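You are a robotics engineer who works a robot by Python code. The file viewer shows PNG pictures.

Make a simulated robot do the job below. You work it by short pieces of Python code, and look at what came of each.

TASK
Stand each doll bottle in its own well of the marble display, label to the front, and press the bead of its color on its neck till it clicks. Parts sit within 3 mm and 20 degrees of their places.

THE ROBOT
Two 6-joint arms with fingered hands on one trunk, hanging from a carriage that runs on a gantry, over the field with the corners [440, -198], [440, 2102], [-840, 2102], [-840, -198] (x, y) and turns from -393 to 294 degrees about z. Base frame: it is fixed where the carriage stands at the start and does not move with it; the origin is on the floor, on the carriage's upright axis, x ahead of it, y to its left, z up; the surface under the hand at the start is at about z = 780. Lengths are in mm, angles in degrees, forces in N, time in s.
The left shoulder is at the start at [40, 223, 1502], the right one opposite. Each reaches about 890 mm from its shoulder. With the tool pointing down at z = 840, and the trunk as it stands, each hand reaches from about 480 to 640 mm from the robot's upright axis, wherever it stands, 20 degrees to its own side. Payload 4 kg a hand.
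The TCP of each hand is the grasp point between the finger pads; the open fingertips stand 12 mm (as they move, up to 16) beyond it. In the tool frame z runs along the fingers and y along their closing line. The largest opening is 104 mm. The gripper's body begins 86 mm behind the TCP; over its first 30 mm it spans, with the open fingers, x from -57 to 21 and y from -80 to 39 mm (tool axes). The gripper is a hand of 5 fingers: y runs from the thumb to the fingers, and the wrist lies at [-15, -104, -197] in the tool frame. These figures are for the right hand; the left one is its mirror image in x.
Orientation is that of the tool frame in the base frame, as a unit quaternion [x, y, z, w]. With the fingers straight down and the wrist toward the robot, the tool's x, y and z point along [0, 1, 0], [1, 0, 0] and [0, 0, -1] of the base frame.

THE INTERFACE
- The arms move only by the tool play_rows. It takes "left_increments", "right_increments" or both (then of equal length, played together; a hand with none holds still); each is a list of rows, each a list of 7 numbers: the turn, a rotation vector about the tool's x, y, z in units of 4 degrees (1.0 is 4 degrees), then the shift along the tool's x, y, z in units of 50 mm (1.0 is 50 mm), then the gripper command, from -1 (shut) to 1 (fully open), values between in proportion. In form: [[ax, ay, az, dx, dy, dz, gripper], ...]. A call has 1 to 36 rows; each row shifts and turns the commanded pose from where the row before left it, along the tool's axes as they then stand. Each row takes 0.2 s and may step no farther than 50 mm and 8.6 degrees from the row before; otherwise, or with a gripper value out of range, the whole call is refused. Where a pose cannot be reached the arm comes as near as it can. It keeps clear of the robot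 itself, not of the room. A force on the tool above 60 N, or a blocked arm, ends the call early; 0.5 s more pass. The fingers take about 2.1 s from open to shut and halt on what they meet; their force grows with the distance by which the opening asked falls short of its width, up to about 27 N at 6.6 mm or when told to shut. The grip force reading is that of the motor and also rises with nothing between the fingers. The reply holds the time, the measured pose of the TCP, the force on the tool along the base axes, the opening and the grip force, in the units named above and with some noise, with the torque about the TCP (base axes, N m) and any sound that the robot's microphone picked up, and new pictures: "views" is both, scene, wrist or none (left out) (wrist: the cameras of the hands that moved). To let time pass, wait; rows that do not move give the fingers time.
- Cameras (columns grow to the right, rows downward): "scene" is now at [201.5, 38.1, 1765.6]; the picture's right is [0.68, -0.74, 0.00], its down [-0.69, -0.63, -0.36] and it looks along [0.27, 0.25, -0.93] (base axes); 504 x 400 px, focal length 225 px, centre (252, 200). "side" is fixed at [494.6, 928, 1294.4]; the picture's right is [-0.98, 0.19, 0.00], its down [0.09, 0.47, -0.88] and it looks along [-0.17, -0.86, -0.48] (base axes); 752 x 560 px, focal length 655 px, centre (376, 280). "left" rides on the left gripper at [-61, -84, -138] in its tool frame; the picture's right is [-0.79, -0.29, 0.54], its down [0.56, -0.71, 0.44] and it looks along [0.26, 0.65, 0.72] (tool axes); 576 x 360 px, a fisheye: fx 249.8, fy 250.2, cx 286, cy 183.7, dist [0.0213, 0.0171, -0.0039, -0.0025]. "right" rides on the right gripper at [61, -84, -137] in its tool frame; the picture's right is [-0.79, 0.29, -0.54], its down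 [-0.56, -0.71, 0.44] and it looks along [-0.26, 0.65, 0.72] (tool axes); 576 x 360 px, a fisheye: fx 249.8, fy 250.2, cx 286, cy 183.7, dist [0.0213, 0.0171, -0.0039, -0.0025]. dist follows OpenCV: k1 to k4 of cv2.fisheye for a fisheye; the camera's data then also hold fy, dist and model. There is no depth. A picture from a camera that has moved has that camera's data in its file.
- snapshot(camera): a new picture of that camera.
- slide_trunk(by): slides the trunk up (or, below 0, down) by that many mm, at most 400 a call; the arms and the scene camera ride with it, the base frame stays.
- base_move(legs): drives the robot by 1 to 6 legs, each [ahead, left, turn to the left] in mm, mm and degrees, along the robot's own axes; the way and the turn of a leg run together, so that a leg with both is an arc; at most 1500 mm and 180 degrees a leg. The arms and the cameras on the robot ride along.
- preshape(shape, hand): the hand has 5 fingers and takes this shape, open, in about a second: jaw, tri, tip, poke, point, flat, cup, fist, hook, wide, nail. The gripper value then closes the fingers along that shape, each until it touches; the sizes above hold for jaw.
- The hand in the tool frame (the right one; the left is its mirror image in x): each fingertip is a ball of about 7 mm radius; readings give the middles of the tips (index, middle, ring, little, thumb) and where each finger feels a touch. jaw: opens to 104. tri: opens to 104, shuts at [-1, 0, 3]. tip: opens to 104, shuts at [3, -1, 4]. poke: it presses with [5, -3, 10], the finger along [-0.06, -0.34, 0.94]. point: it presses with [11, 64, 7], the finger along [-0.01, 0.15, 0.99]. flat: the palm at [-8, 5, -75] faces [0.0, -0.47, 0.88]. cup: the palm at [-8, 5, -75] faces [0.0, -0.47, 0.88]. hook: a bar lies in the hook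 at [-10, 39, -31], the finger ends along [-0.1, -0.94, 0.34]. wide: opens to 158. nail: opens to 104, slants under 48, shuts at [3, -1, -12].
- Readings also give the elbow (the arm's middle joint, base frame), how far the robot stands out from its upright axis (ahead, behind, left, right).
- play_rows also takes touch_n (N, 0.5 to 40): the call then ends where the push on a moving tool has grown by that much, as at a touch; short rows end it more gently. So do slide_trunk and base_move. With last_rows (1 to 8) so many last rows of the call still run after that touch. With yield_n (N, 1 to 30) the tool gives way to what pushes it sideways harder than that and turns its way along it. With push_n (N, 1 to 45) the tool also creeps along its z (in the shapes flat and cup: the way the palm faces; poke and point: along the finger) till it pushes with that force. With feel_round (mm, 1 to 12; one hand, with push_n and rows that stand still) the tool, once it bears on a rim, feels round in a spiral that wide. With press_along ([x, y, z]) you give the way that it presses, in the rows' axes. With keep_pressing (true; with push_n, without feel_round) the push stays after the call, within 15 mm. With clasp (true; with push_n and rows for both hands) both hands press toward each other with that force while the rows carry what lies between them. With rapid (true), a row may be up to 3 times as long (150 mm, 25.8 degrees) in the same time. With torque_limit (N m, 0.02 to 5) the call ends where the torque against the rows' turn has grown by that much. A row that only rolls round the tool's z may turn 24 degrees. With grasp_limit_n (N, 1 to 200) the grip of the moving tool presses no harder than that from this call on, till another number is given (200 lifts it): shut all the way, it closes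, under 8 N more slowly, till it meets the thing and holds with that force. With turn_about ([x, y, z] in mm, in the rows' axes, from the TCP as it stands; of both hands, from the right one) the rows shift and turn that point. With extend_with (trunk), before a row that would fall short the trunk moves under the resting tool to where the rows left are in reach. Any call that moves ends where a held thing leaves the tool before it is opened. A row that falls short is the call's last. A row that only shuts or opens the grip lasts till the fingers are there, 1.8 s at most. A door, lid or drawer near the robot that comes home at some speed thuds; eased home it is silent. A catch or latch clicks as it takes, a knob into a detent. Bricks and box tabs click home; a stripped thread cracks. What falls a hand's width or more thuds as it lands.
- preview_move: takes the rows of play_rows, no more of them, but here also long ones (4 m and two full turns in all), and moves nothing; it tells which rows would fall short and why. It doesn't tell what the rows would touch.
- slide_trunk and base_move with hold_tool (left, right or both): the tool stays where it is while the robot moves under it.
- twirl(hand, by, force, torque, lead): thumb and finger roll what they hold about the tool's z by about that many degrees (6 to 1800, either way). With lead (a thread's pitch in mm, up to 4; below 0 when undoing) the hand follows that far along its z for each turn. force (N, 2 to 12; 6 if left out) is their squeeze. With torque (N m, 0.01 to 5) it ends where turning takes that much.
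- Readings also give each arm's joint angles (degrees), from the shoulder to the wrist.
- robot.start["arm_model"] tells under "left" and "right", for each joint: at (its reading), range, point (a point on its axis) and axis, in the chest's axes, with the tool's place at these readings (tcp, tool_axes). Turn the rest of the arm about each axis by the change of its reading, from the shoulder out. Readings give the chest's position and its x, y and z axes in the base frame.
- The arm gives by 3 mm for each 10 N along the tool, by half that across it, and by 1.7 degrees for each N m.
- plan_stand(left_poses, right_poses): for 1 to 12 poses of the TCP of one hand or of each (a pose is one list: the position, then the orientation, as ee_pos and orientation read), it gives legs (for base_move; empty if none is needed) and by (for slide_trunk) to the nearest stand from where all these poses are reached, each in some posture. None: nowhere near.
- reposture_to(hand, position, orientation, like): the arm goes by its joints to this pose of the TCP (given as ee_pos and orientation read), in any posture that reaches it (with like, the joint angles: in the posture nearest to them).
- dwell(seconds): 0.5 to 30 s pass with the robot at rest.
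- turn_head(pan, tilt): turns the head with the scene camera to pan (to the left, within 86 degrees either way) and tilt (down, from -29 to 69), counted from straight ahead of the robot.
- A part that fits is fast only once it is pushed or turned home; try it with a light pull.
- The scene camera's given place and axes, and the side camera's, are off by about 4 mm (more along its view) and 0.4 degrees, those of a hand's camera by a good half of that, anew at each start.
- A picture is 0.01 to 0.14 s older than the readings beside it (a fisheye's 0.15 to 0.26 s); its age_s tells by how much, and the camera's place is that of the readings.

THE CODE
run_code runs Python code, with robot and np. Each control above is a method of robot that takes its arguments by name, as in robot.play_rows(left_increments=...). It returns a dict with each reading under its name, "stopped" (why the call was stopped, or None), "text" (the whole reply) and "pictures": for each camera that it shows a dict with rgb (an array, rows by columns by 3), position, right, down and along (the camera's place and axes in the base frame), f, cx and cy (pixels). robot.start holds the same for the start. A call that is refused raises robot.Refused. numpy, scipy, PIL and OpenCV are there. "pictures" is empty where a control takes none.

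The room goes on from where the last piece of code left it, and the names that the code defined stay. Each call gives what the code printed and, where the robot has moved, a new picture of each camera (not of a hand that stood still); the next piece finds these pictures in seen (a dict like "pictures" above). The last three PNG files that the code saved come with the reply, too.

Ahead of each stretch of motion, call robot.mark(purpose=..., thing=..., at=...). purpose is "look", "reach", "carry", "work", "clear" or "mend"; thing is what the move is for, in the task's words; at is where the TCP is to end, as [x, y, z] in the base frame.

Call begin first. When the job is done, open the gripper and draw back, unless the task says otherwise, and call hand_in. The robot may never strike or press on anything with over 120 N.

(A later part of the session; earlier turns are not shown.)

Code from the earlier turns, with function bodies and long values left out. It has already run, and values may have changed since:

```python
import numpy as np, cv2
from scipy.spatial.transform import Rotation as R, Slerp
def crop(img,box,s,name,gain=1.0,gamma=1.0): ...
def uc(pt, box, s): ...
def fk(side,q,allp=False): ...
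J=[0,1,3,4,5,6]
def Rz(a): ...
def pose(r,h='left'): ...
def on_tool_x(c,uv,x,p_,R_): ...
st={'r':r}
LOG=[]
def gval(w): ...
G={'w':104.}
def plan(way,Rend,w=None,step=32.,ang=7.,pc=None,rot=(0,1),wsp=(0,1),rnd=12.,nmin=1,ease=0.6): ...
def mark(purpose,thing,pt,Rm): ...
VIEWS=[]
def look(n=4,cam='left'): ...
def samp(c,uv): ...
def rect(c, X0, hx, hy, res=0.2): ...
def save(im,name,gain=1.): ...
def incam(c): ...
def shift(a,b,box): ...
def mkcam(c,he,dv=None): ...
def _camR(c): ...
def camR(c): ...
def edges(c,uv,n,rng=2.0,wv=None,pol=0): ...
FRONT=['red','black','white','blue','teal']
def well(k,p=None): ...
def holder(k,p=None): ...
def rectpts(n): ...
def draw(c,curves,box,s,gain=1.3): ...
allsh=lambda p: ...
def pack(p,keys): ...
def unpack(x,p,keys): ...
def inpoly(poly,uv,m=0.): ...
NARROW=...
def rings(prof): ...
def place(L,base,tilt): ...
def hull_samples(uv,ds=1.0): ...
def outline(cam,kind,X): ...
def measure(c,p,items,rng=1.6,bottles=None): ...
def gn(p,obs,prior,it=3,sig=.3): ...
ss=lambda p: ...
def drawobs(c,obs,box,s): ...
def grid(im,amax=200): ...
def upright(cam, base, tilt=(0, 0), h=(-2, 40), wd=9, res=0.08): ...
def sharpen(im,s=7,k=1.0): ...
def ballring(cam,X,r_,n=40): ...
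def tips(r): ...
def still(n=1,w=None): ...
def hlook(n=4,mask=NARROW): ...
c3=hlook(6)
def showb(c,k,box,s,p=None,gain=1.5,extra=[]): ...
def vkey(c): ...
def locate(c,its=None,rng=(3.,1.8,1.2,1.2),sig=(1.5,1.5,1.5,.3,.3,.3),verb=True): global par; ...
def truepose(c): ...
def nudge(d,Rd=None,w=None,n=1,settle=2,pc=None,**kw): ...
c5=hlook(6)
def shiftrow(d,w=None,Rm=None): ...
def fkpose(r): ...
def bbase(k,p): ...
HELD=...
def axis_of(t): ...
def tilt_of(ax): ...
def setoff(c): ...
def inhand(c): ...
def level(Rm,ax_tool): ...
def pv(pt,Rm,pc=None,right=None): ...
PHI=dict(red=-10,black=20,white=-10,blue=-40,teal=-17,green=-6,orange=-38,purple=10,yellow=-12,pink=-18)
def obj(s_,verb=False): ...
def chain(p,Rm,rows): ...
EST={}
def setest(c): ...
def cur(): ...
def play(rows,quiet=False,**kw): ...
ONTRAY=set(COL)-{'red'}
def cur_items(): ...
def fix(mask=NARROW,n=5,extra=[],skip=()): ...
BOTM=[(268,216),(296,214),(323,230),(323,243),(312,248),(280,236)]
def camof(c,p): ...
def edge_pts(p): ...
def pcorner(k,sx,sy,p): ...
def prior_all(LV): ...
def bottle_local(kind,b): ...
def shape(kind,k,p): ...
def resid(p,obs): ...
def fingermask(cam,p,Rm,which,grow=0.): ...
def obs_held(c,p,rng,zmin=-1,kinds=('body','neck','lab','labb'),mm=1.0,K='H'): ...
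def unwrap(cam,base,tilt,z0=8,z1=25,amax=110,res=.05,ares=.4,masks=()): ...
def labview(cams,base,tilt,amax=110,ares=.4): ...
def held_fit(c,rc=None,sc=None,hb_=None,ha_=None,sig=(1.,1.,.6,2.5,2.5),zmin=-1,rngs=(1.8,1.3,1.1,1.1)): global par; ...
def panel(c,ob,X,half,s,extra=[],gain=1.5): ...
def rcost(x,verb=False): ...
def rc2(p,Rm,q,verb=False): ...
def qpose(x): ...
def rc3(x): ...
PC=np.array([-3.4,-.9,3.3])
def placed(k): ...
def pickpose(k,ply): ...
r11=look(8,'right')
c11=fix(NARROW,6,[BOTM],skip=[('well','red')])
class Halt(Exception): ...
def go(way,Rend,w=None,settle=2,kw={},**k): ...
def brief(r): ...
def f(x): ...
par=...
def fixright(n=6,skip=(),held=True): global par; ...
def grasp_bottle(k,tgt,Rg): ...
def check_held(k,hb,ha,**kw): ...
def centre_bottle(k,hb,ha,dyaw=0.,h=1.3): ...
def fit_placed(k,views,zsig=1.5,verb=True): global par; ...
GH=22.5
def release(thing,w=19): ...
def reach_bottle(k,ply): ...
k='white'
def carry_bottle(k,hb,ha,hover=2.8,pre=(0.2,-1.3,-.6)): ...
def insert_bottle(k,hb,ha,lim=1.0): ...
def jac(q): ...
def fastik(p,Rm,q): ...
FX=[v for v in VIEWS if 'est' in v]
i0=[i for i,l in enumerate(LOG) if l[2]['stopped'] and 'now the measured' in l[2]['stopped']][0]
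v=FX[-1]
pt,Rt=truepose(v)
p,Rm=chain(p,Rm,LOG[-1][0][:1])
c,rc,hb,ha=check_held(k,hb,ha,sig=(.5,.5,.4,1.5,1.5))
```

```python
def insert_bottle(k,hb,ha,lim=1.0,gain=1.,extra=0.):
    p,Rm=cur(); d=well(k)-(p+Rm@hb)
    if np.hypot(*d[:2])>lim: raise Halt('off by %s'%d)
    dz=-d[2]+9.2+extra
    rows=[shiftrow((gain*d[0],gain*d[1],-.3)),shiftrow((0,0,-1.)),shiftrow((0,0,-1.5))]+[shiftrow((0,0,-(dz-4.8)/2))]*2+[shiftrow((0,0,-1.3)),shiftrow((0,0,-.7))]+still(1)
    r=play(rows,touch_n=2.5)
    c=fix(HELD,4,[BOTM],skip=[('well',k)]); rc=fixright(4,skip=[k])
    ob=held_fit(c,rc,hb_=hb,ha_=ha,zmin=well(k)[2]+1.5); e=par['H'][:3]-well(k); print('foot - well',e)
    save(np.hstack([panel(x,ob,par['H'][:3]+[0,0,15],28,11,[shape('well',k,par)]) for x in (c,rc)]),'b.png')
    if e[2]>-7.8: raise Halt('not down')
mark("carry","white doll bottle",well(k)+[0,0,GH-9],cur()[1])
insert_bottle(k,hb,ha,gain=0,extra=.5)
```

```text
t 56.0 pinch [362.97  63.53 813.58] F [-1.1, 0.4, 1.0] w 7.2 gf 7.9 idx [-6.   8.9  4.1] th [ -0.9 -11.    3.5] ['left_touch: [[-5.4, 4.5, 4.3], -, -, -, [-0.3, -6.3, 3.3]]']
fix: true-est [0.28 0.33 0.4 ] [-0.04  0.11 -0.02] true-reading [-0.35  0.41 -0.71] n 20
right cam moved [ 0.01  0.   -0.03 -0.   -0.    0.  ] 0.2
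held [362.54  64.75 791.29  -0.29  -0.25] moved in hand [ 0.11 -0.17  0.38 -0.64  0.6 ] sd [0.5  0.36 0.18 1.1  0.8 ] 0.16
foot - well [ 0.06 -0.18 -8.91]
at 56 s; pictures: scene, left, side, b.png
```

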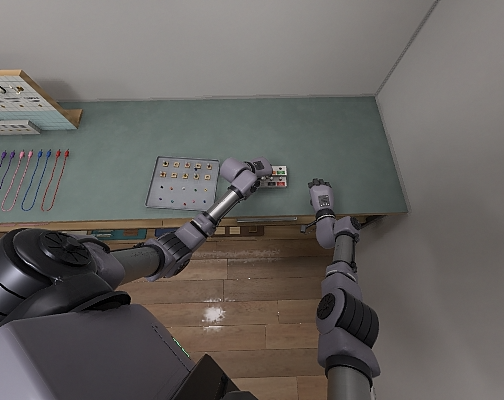

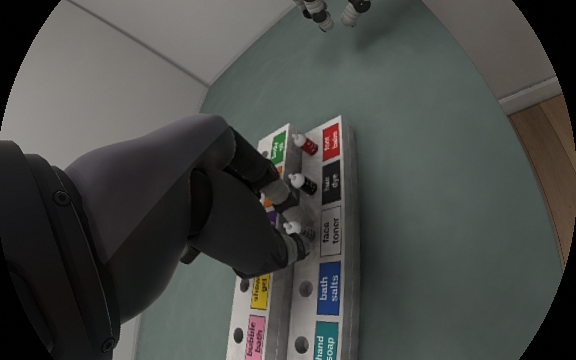

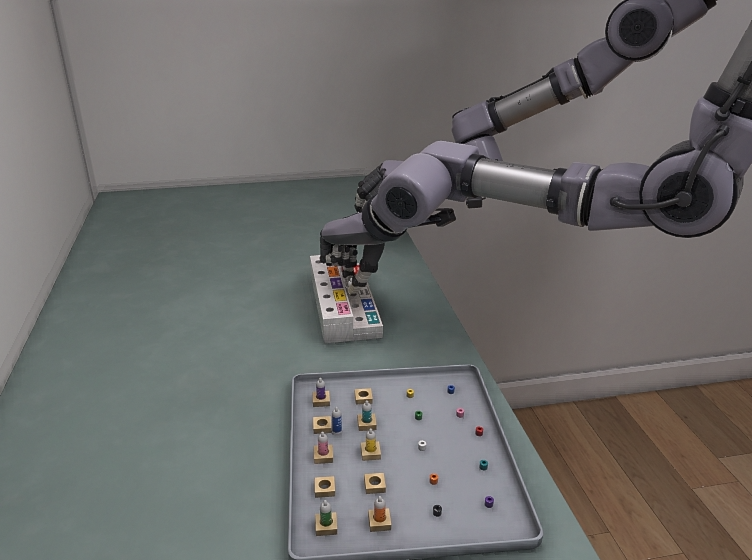

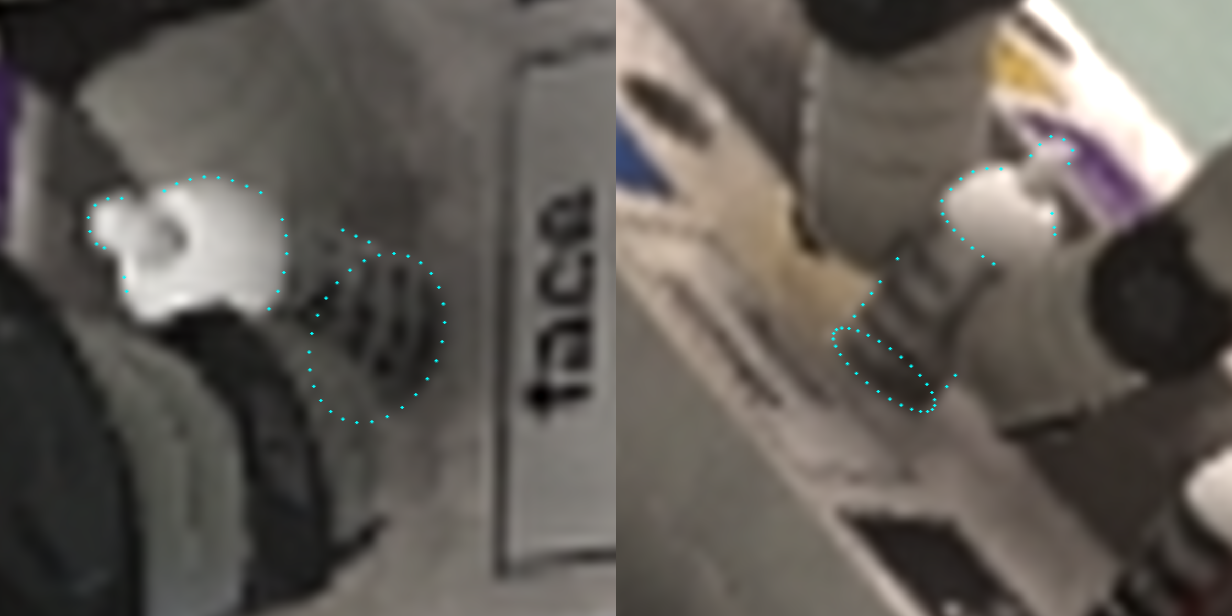

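```python
# commanded orientation, tracked through all rows since the last reset
Rc=pose(LOG[i0][2])[1]
for rows_,kw,r_ in LOG[i0+1:]: Rc=chain(np.zeros(3),Rc,rows_)[1]
CMD={'R':Rc,'p':EST['p'].copy(),'seg':0}; print(R.from_matrix(EST['R']@Rc.T).as_rotvec(degrees=True))
def mkrows(ps,Rs,ws,p0=None,R0_=None):
    p0,R0_=cur(); Rc=CMD['R']; rows=[]
    for p,Rm,w in zip(ps,Rs,ws):
        dR=Rm@R0_.T; rv=R.from_matrix(Rc.T@dR@Rc).as_rotvec(degrees=True); d=Rc.T@(p-p0)
        rows.append([*(rv/4).tolist(),*(d/50).tolist(),gval(w)]); p0,R0_=p,Rm; Rc=dR@Rc
    return rows
def shiftrow(d,w=None): return [0,0,0,*(CMD['R'].T@np.array(d,float)/50).tolist(),gval(G['w'] if w is None else w)]
HIST=[]
def play(rows,quiet=False,**kw):
    r=robot.play_rows(left_increments=rows,**kw); st['r']=r; G['w']=(rows[-1][6]+1)*52; LOG.append((rows,kw,r))
    p0,R0_=CMD['p'],CMD['R']; p1,R1=chain(p0,R0_,rows)
    if r['stopped'] or 'push_n' in kw:
        EST['p']=pose(r)[0]+[.2,.2,0]; CMD['p']=EST['p'].copy(); CMD['seg']+=1
        if r['stopped'] and 'now the measured' in r['stopped']: CMD['R']=pose(r)[1]; EST['R']=pose(r)[1]
    else:
        EST['p']=EST['p']+p1-p0; EST['R']=R1@R0_.T@EST['R']; CMD['p'],CMD['R']=p1,R1
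    HIST.append(dict(r=r,rows=rows,start=(p0,R0_),end=(CMD['p'],CMD['R']),seg=CMD['seg']))
    if not quiet: brief(r)
    return r
def plan(way,Rend,w=None,step=32.,ang=7.,pc=None,rot=(0,1),wrow=None,rnd=12.,acc=14.,fin=1.0):
    """way: points for pc; rounded corners, speed ramps up at the start and dies away at the end"""
    pc=PC if pc is None else pc
    p0,Rs=cur(); pts=[p0+Rs@pc]+[np.array(x,float) for x in way]
    dense=[pts[0]]
    for i in range(1,len(pts)-1):
        a_,b_,c_=pts[i-1:i+2]; la,lc=np.linalg.norm(a_-b_),np.linalg.norm(c_-b_)
        u=b_+(a_-b_)/la*min(rnd*2.5 if la>100 else rnd,la*.45); v=b_+(c_-b_)/lc*min(rnd*2.5 if lc>100 else rnd,lc*.45)
        for t in np.linspace(0,1,9): dense.append((1-t)**2*u+2*t*(1-t)*b_+t*t*v)
    dense.append(pts[-1]); dense=np.array(dense)
    s=np.r_[0,np.cumsum(np.linalg.norm(np.diff(dense,axis=0),axis=1))]; L=max(s[-1],1e-6); s=s/L
    rv=R.from_matrix(Rs.T@Rend).as_rotvec(); w=G['w'] if w is None else w
    for n in range(2,37):
        i=np.arange(n); v=np.minimum(np.minimum(step,acc*(i+.8)),fin*2.3**(n-1-i))
        if v.sum()<L: continue
        u=np.cumsum(v)/v.sum()
        c=np.stack([np.interp(u,s,dense[:,k]) for k in range(3)],1)
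        f=np.clip((u-rot[0])/(rot[1]-rot[0]),0,1); f=.5*f+.5*(3*f*f-2*f**3) if L>60 else f
        RR=[Rs@R.from_rotvec(rv*k).as_matrix() for k in f]
        ws=[w if (wrow is None or j>=wrow) else G['w'] for j in range(n)]
        rows=mkrows([ci-Ri@pc for ci,Ri in zip(c,RR)],RR,ws); A_=np.array(rows)
        if np.linalg.norm(A_[:,:3],axis=1).max()*4<=ang and np.linalg.norm(A_[:,3:6],axis=1).max()<.98: break
    return rows
def reach_bottle(k,ply):
    p,Rm=cur(); pc0=p+Rm@PC; tgt,Rg=pickpose(k,ply)
    mark("reach",k+" doll bottle",tgt,Rg); top=max(pc0[2]+36,850)
    r=go([np.r_[pc0[:2],top],np.r_[tgt[:2],850],tgt+[0,0,6]],Rg,rot=(.12,.85),rnd=14,step=45,fin=1.5,settle=2)
    c=fix(NARROW,5); print('pinch - target',cur()[0]+cur()[1]@PC-tgt)
    save(np.hstack([showb(c,k,(265,190,345,275),8),np.vstack(labview([camof(c,par)],*bbase(k,par))+[np.zeros((340,551,3),np.uint8)])]),'c.png')
    return tgt,Rg,c
def grasp_bottle(k,tgt,Rg):
    rows=plan([tgt],Rg,step=4,fin=1.2)+still(1)+still(1,0)
    r=play(rows,grasp_limit_n=8)
    if r['stopped']: raise Halt(r['stopped'])
    p,Rm=cur(); base,tl=bbase(k,par)
    return Rm.T@(base-p),Rm.T@axis_of(tl)
def carry_bottle(k,hb,ha,hover=3.2,pre=(0,-.8,-.4)):
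    p,Rm=cur(); w_=well(k)+pre; Rp=Rz(-.9-PHI[k])@level(Rm,ha); b0=p+Rm@hb
    mark("carry",k+" doll bottle",well(k)+[0,0,GH-9],Rp)
    ONTRAY.discard(k); top=836 if k in FRONT else 858
    r=go([np.r_[b0[:2],832],np.r_[w_[:2],top+3],w_+[0,0,hover]],Rp,pc=hb,rot=(.15,.85),rnd=14,step=45,fin=.8,settle=3)
def centre_bottle(k,hb,ha,dyaw=0.,h=1.6):
    p,Rm=cur(); Rp=Rz(dyaw)@level(Rm,ha) if (dyaw or np.hypot(*tilt_of(Rm@ha))>1.3) else Rm
    go([well(k)+[0,0,h]],Rp,pc=hb,ang=3,step=2,fin=.5,settle=3)
    return check_held(k,hb,ha,sig=(.5,.5,.4,1.5,1.5))
o=[]
cw=[v for v in VIEWS if v['name']=='left' and v['state']['clock'] in (31.4,44.6)]
for k in ('blue','teal'):
    o.append(np.vstack(labview([camof(c3,par),camof(c5,par)]+[camof(v,par) for v in cw],*bbase(k,par))))
save(np.hstack(o),'a.png')
```

```text
[ 0.23 -0.13  0.21]
at 56 s; pictures: a.png
```

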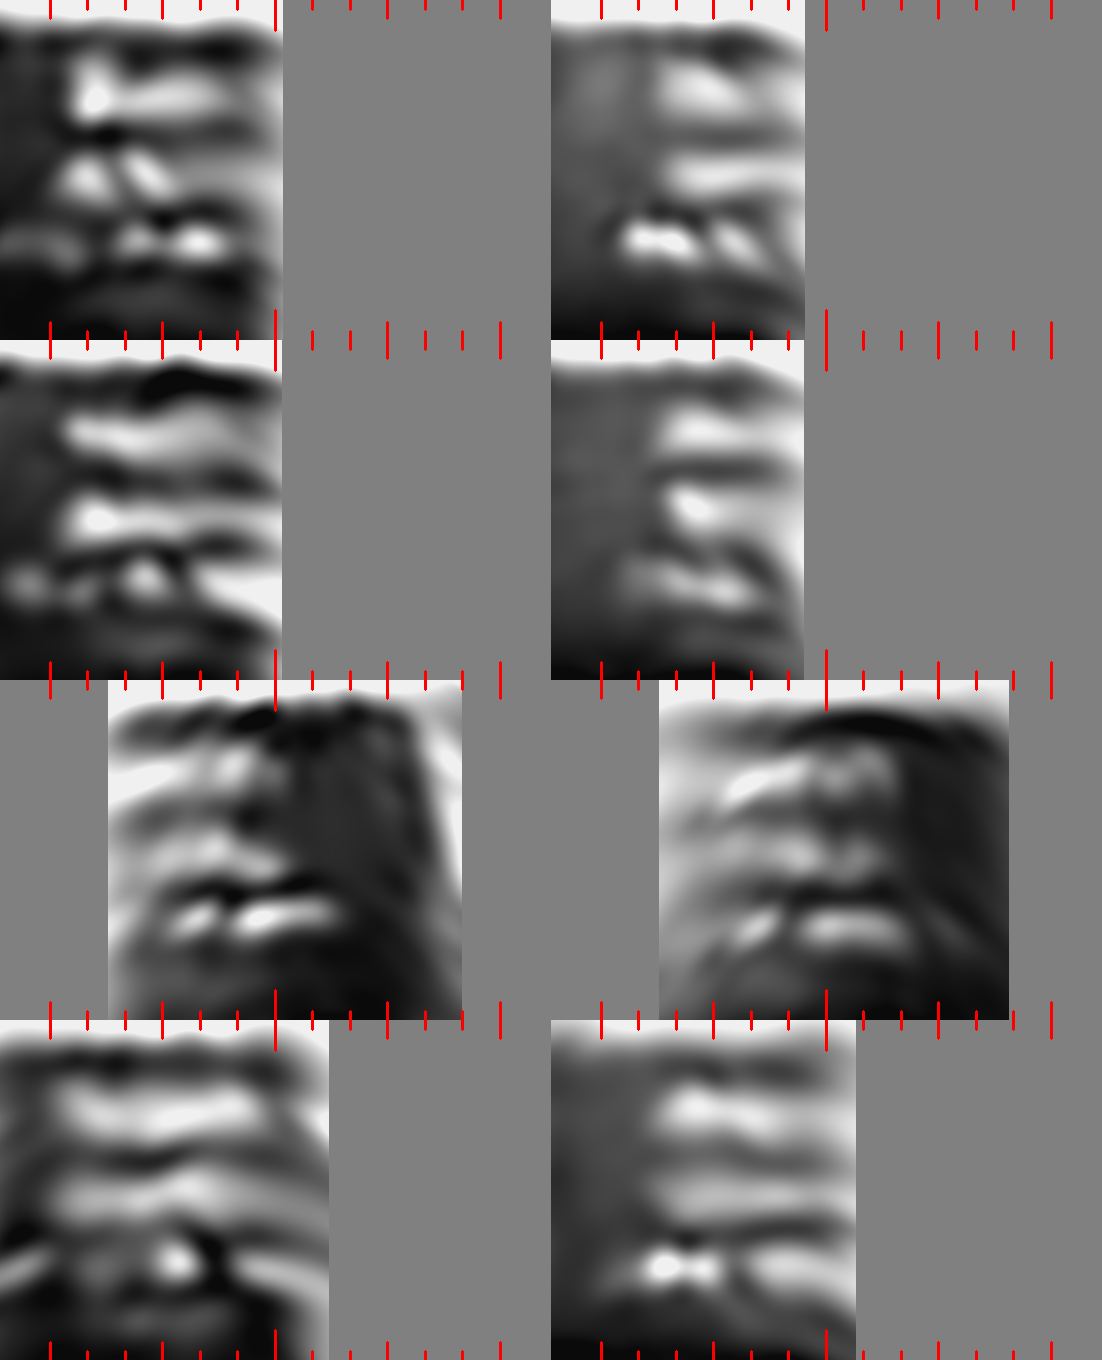

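```python
pt,Rt=truepose(c11); pp=dict(par,rc=np.array([5.33,-1.6,1.7,-.25,-.2,.37])); cam=camof(r11,pp)
for n_,u,x in [('th ip',(872,660),-10),('th mcp',(962,400),-12),('th tip',(878,800),0),('ix dip',(1183,962),-15),('ix pip',(1335,868),-18),('ix tip',(1070,975),-7.4),('mid dip',(1165,683),3),('mid pip',(1285,770),8)]:
    print(n_,on_tool_x(cam,uc(u,(25,10),7),x,pt,Rt))
```

```text
th ip [-10.   -29.29 -15.22]
th mcp [-12.   -38.48 -46.86]
th tip [  0.   -18.53   4.35]
ix dip [-15.    23.01  -8.55]
ix pip [-18.    28.88 -31.41]
ix tip [-7.4  14.41  5.77]
mid dip [  3.     2.03 -29.83]
mid pip [  8.    22.4  -28.45]
at 56 s; pictures: none, as the robot has not moved
```

```python
PHI.update(blue=-47,teal=-26)
release('white doll bottle'); placed('white')
k='blue'; tgt,Rg,c=reach_bottle(k,-83)
```

```text
t 57.5 pinch [362.66  63.65 813.09] F [-0.2, -0.9, -0.5] w 18.7 gf 0.1 idx [-6.8 15.8  4. ] th [  0.9 -16.5   2.5] ['left_mean force: [-0.05, 0.29, 0.42]']
t 61.5 pinch [425.87 351.25 811.26] F [-0.2, 0.5, 0.2] w 18.7 gf 0.2 idx [-6.8 15.8  4. ] th [  0.9 -16.5   2.5] ['left_mean force: [0.01, 0.32, 0.43]']
   rows 19 reading-est [-0.5   1.11 -0.  ]
fix: true-est [-2.48  1.02 -0.27] [ 0.06  0.23 -0.18] true-reading [-1.98 -0.09 -0.27] n 46
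pinch - target [-2.49  1.03  5.74]
at 62 s; pictures: scene, left, side, c.png
```

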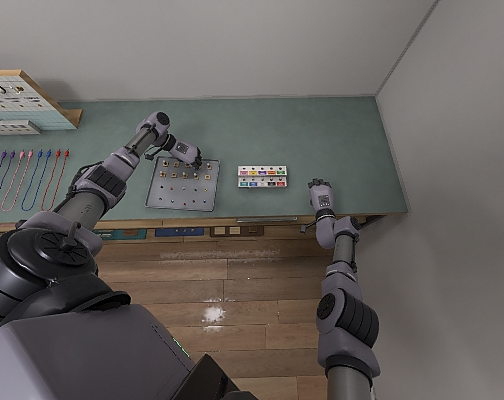

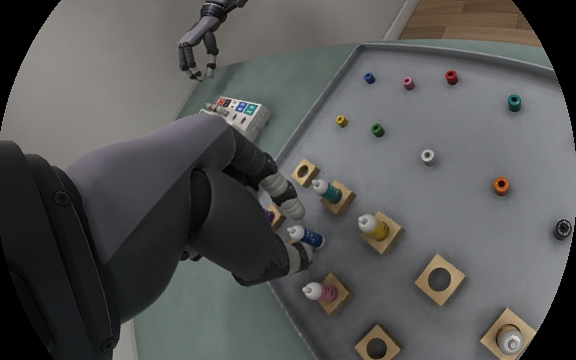

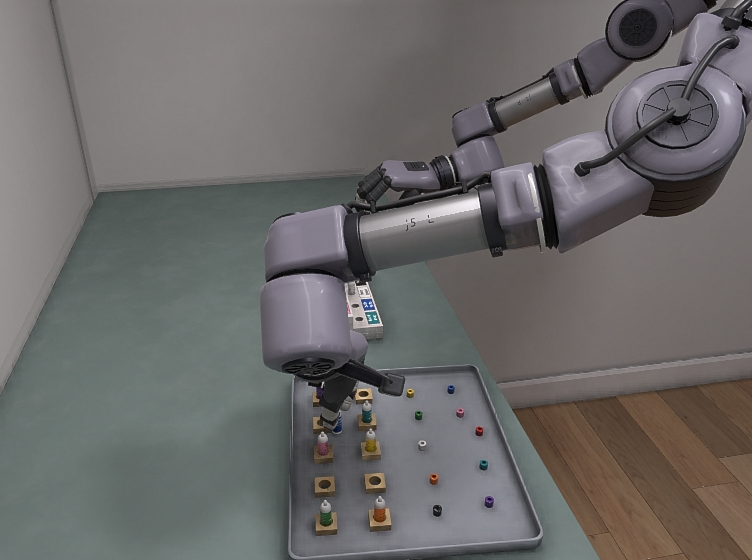

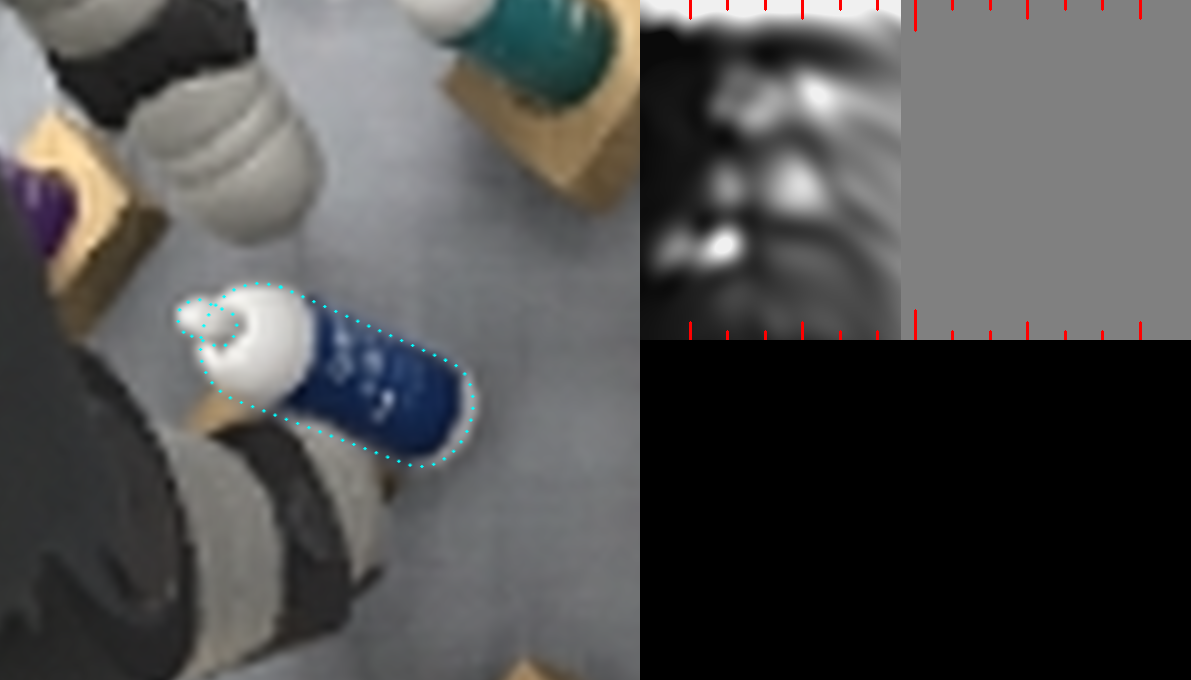

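```python
hb,ha=grasp_bottle(k,tgt,Rg)
carry_bottle(k,hb,ha)
c,rc,hb,ha=check_held(k,hb,ha)
```

```text
t 63.5 pinch [426.37 349.05 804.76] F [0.2, 0.4, 0.4] w 9.1 gf 7.2 idx [-5.7  7.4  4.2] th [  1.6 -11.8   2.3] ['left_mean force: [-0.13, 0.18, 0.55]', 'left_touch: [[-5.4, 2.0, 3.1], -, -, -, [-1.8, -7.6, 2.5]]']
t 67.8 pinch [364.34 100.81 825.05] F [0.0, 0.0, -0.4] w 6.3 gf 7.1 idx [-5.7  7.4  4.2] th [  0.  -10.9   1.8] ['left_mean force: [-0.23, -0.14, -0.36]', 'left_touch: [[-6.1, 3.6, 4.2], -, -, -, [-3.0, -7.1, 2.7]]']
   rows 21 reading-est [ 1.27 -1.28 -0.46]
fix: true-est [ 1.13 -0.74  0.19] [-0.27  0.1   0.18] true-reading [-0.14  0.54  0.66] n 22
right cam moved [ 0.04 -0.01  0.02 -0.   -0.    0.  ] 0.22
held [362.54 102.93 803.23  -0.39  -1.81] moved in hand [-1.62  1.67  0.02 -0.49 -2.08] sd [0.25 0.23 0.14 0.62 0.57] 0.36
foot - well [-0.54 -0.    3.02]
at 68 s; pictures: scene, left, side, a.png
```

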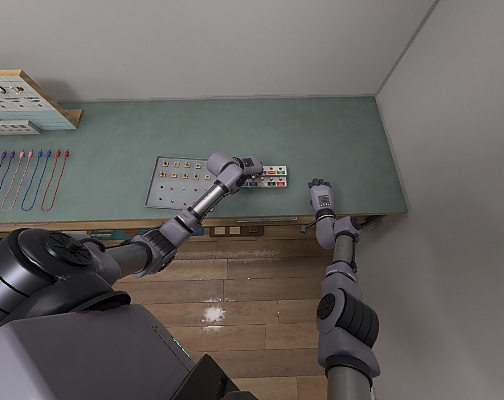

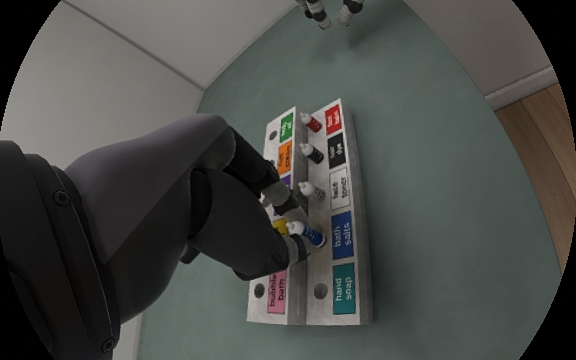

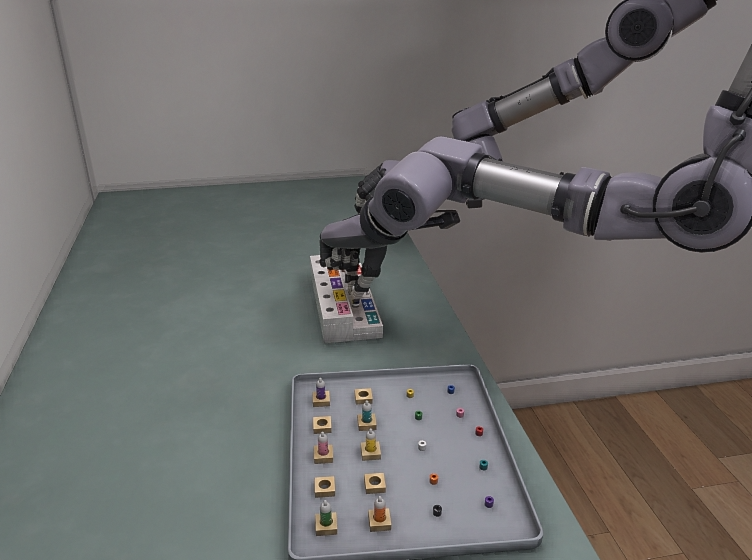

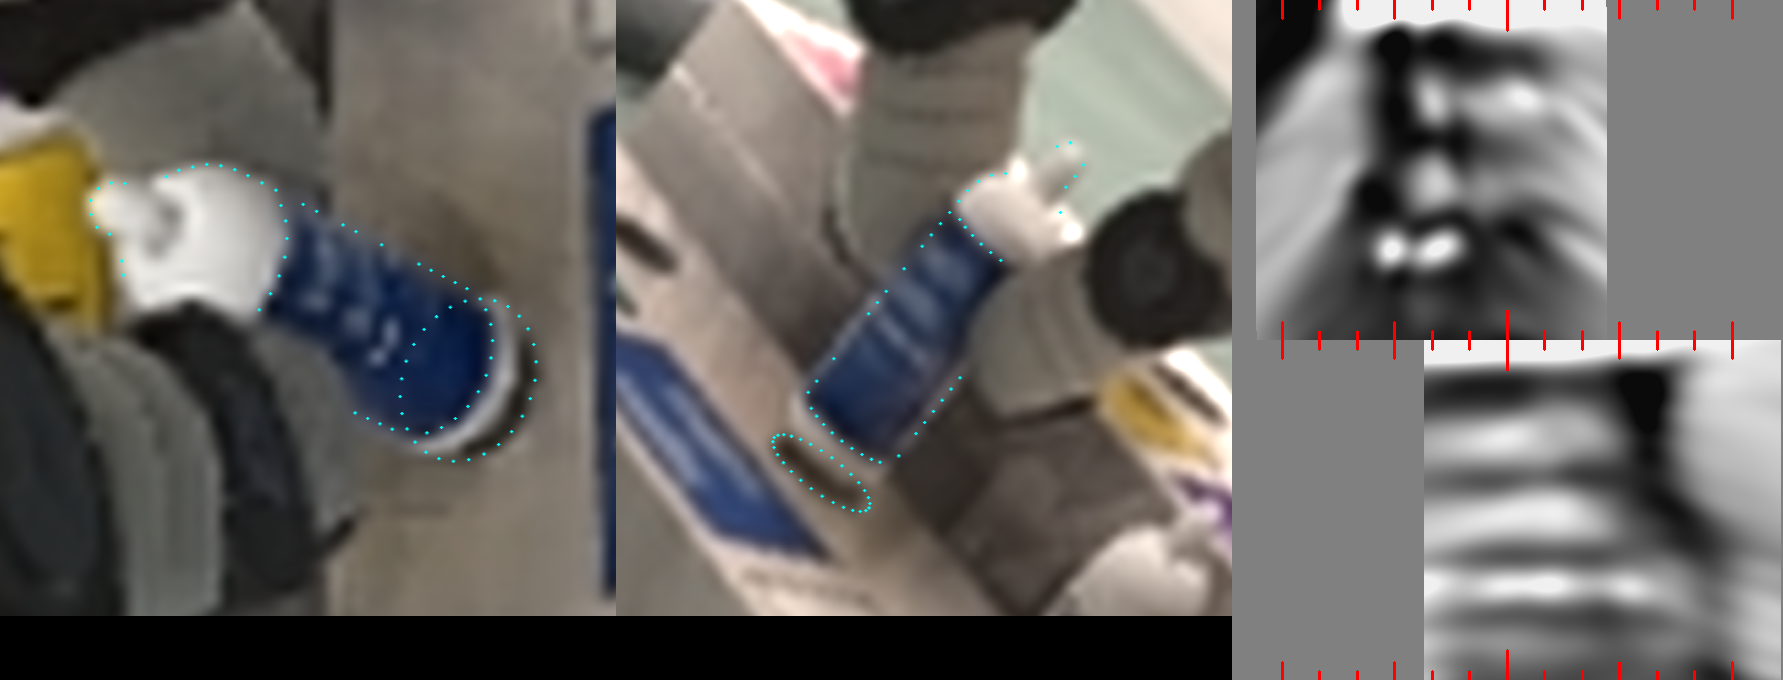

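```python
insert_bottle(k,hb,ha,gain=.7)
release('blue doll bottle'); placed('blue')
k='teal'; tgt,Rg,c=reach_bottle(k,-86)
```

```text
t 69.6 pinch [364.84 101.41 813.85] F [-0.7, -0.1, 1.7] w 6.3 gf 8.2 idx [-5.7  7.4  4.2] th [  0.  -10.9   1.8] ['left_touch: [[-5.1, 3.5, 3.9], -, -, -, [-3.0, -7.0, 3.0]]']
fix: true-est [ 0.83  0.03 -0.06] [ 0.03  0.01 -0.02] true-reading [ 0.56 -0.03 -0.42] n 22
right cam moved [-0.    0.02 -0.05  0.    0.   -0.  ] 0.2
held [363.56 103.59 791.35  -0.23  -2.79] moved in hand [-0.18  0.61  0.4   0.15 -0.94] sd [0.52 0.44 0.21 1.16 0.97] 0.34
foot - well [ 0.49  0.66 -8.86]
t 71.3 pinch [365.43 102.02 813.25] F [-0.7, 1.3, 0.4] w 20.7 gf 0.0 idx [-6.8 14.   3.5] th [  0.1 -17.4   3.1] ['left_mean force: [-0.81, 0.26, 0.25]', 'left_touch: [[-1.1, 21.0, 1.4], -, -, -, -]']
t 74.3 pinch [389.27 345.04 810.94] F [0.7, -1.1, -0.1] w 19.0 gf 0.1 idx [-7.  17.7  5.2] th [  0.1 -17.4   3.1] ['left_mean force: [-0.07, -0.54, 0.01]']
   rows 14 reading-est [-1.26 -0.77 -0.6 ]
fix: true-est [-1.4  -0.4   0.28] [ 0.1  -0.02 -0.01] true-reading [-0.14  0.38  0.88] n 49
pinch - target [-1.4  -0.39  6.28]
at 74 s; pictures: scene, left, side, b.png, c.png
```

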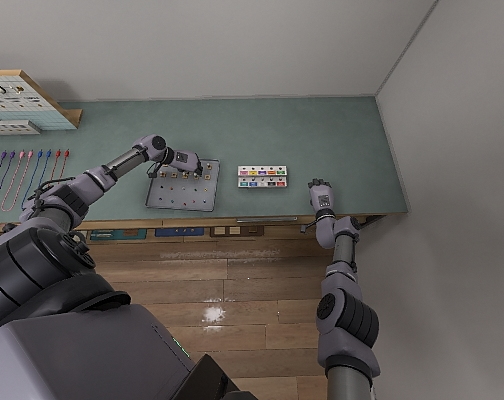

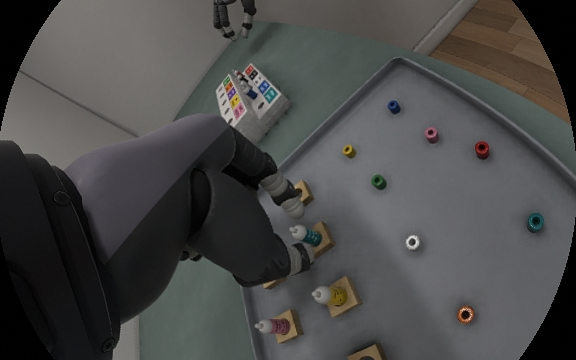

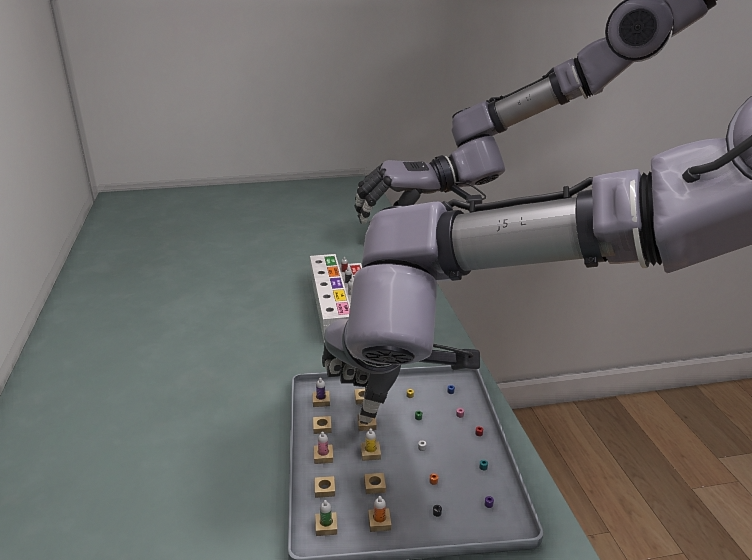

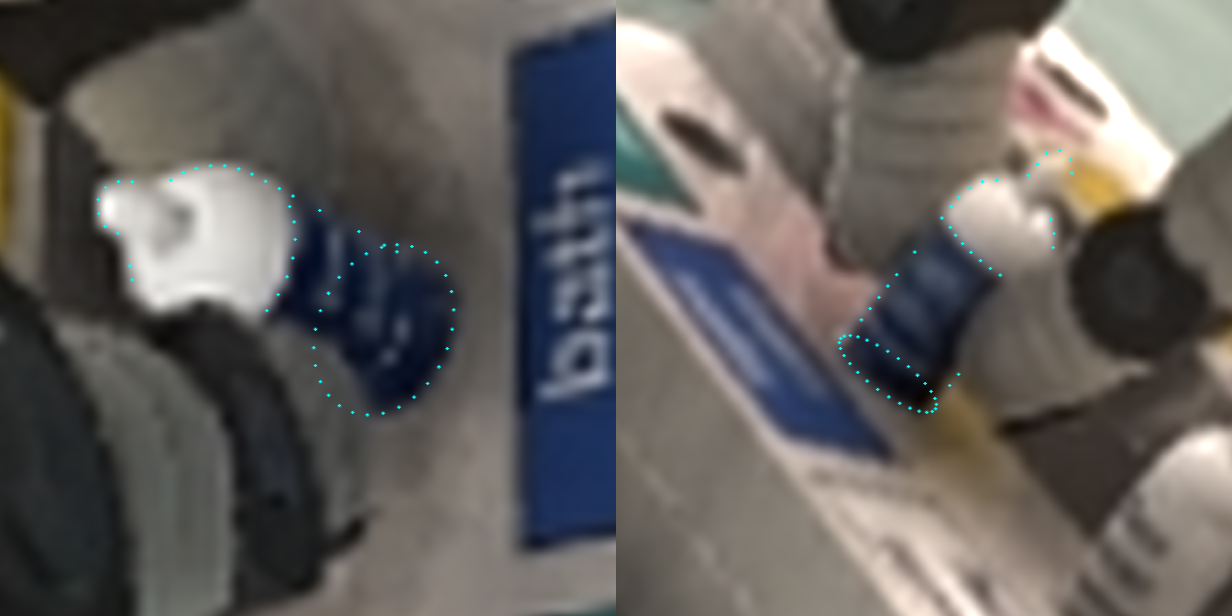

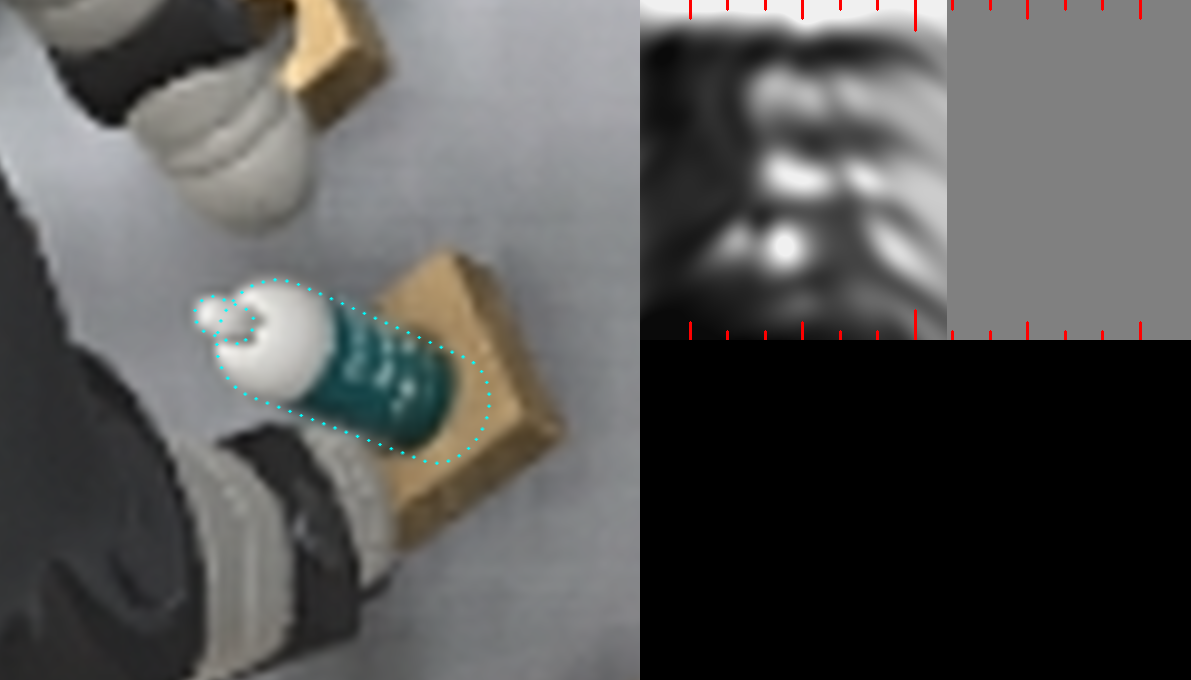

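```python
hb,ha=grasp_bottle(k,tgt,Rg)
carry_bottle(k,hb,ha,pre=(-.5,-.8,-.4))
c,rc,hb,ha=check_held(k,hb,ha)
```

```text
t 76.3 pinch [390.97 345.84 804.14] F [-0.3, 0.3, 0.1] w 8.8 gf 7.9 idx [-5.7  6.9  4.9] th [  0.3 -11.8   3.1] ['left_mean force: [-0.02, -0.13, 0.11]', 'left_touch: [[-4.4, 4.7, 4.3], -, -, -, [-1.6, -6.3, 2.9]]']
t 79.5 pinch [364.13 139.27 825.44] F [0.5, 0.3, 0.4] w 8.1 gf 7.9 idx [-6.5  7.9  2.5] th [  1.  -12.1   3. ] ['left_mean force: [-0.25, -0.01, 0.0]', 'left_touch: [[-5.8, 2.7, 2.9], -, -, -, [-1.2, -5.7, 3.3]]']
   rows 15 reading-est [ 0.94 -0.84 -0.06]
fix: true-est [1.36 0.02 0.41] [-0.06 -0.15 -0.02] true-reading [0.43 0.86 0.47] n 24
right cam moved [ 0.05 -0.03  0.01 -0.   -0.    0.01] 0.19
held [365.01 141.12 804.23   0.32   1.14] moved in hand [0.41 1.   0.83 0.46 1.08] sd [0.28 0.21 0.14 0.71 0.56] 0.27
foot - well [1.34 0.19 4.03]
at 80 s; pictures: scene, left, side, a.png
```

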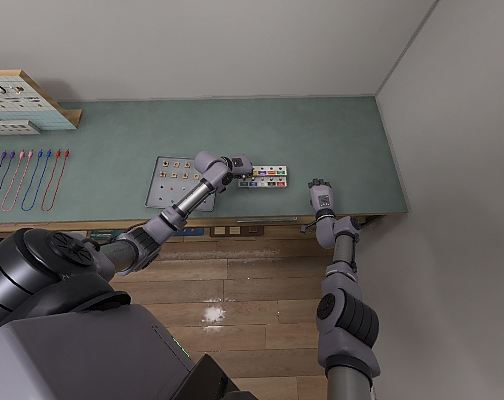

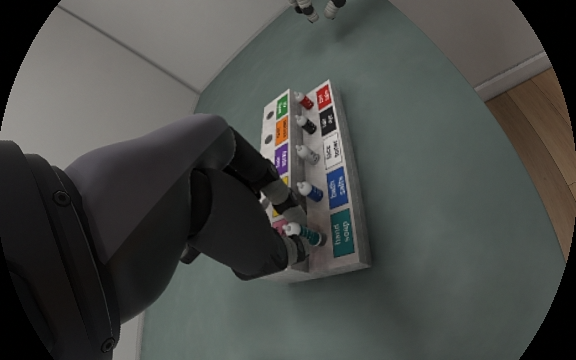

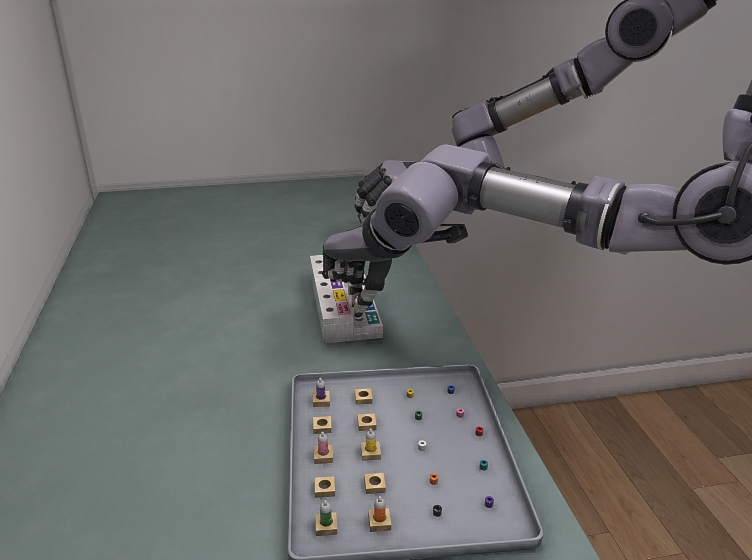

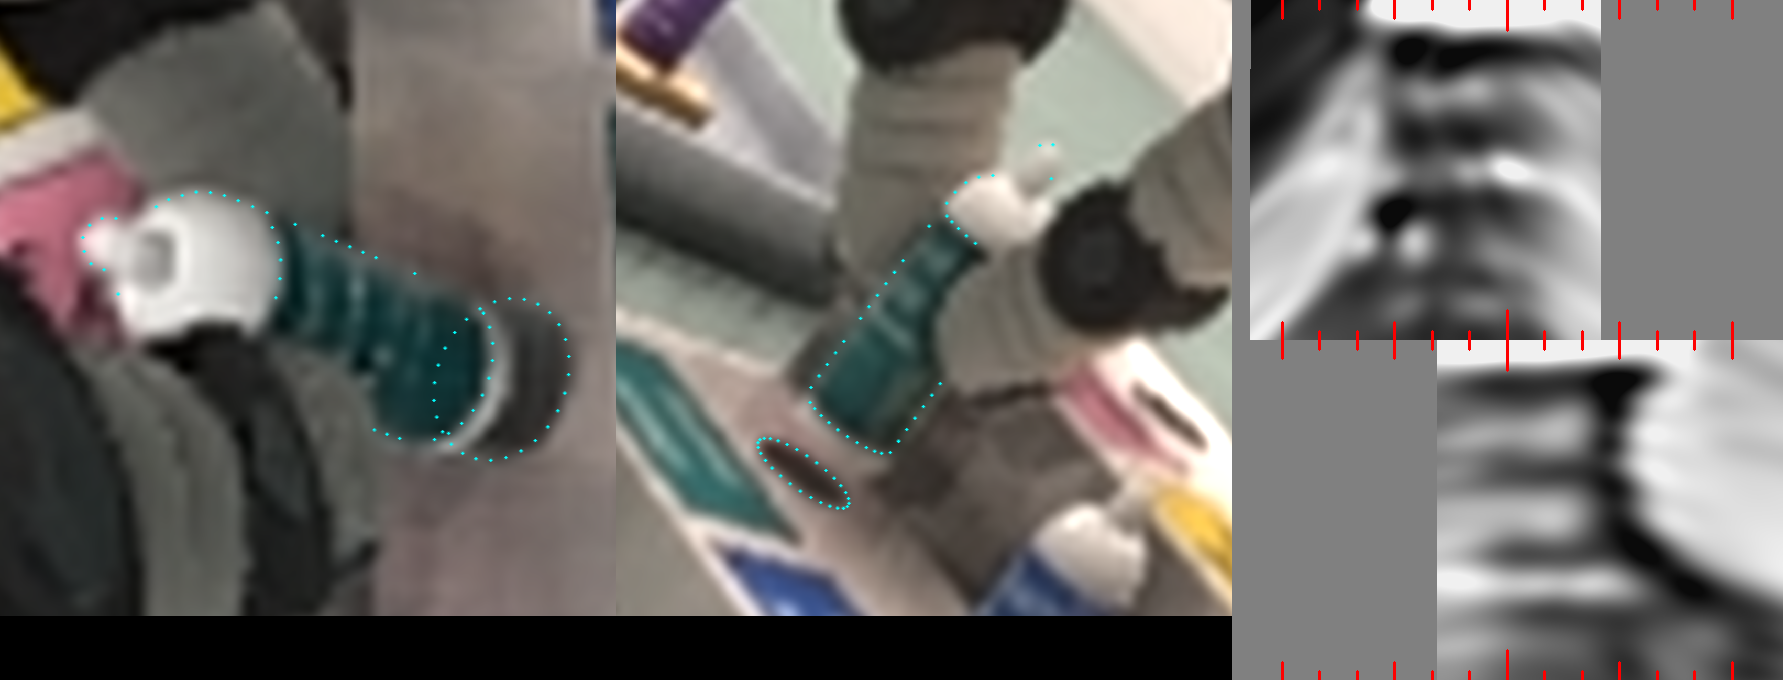

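```python
def centre_bottle(k,hb,ha,dyaw=0.,h=1.8,aim=(-.3,0)):
    p,Rm=cur(); Rp=Rz(dyaw)@level(Rm,ha) if (dyaw or np.hypot(*tilt_of(Rm@ha))>1.9) else Rm
    go([well(k)+[*aim,h]],Rp,pc=hb,ang=3,step=2,fin=.5,settle=3)
    return check_held(k,hb,ha,sig=(.5,.5,.4,1.5,1.5))
c,rc,hb,ha=centre_bottle(k,hb,ha)
e=par['H'][:3]-well(k)
if np.hypot(e[0]+.3,e[1])<.55: insert_bottle(k,hb,ha,gain=.3)
```

```text
t 80.8 pinch [363.03 138.77 822.94] F [-1.2, -0.2, -0.6] w 8.9 gf 8.1 idx [-6.5  7.6  3.9] th [ -0.2 -11.8   2.1] ['left_mean force: [0.01, -0.05, -0.23]', 'left_touch: [[-5.4, 3.6, 3.5], -, -, -, [-0.3, -5.9, 3.4]]']
   rows 6 reading-est [ 0.11 -1.17 -0.74]
fix: true-est [ 0.25 -0.69 -0.46] [ 0.05 -0.05  0.02] true-reading [0.14 0.48 0.29] n 23
right cam moved [ 0.03  0.04  0.01 -0.    0.    0.01] 0.2
held [363.78 140.43 801.29  -0.25  -0.01] moved in hand [ 0.15  0.17 -0.26 -0.52 -1.1 ] sd [0.24 0.2  0.15 0.6  0.53] 0.41
foot - well [ 0.12 -0.5   1.08]
at 81 s; pictures: scene, side, a.png
```

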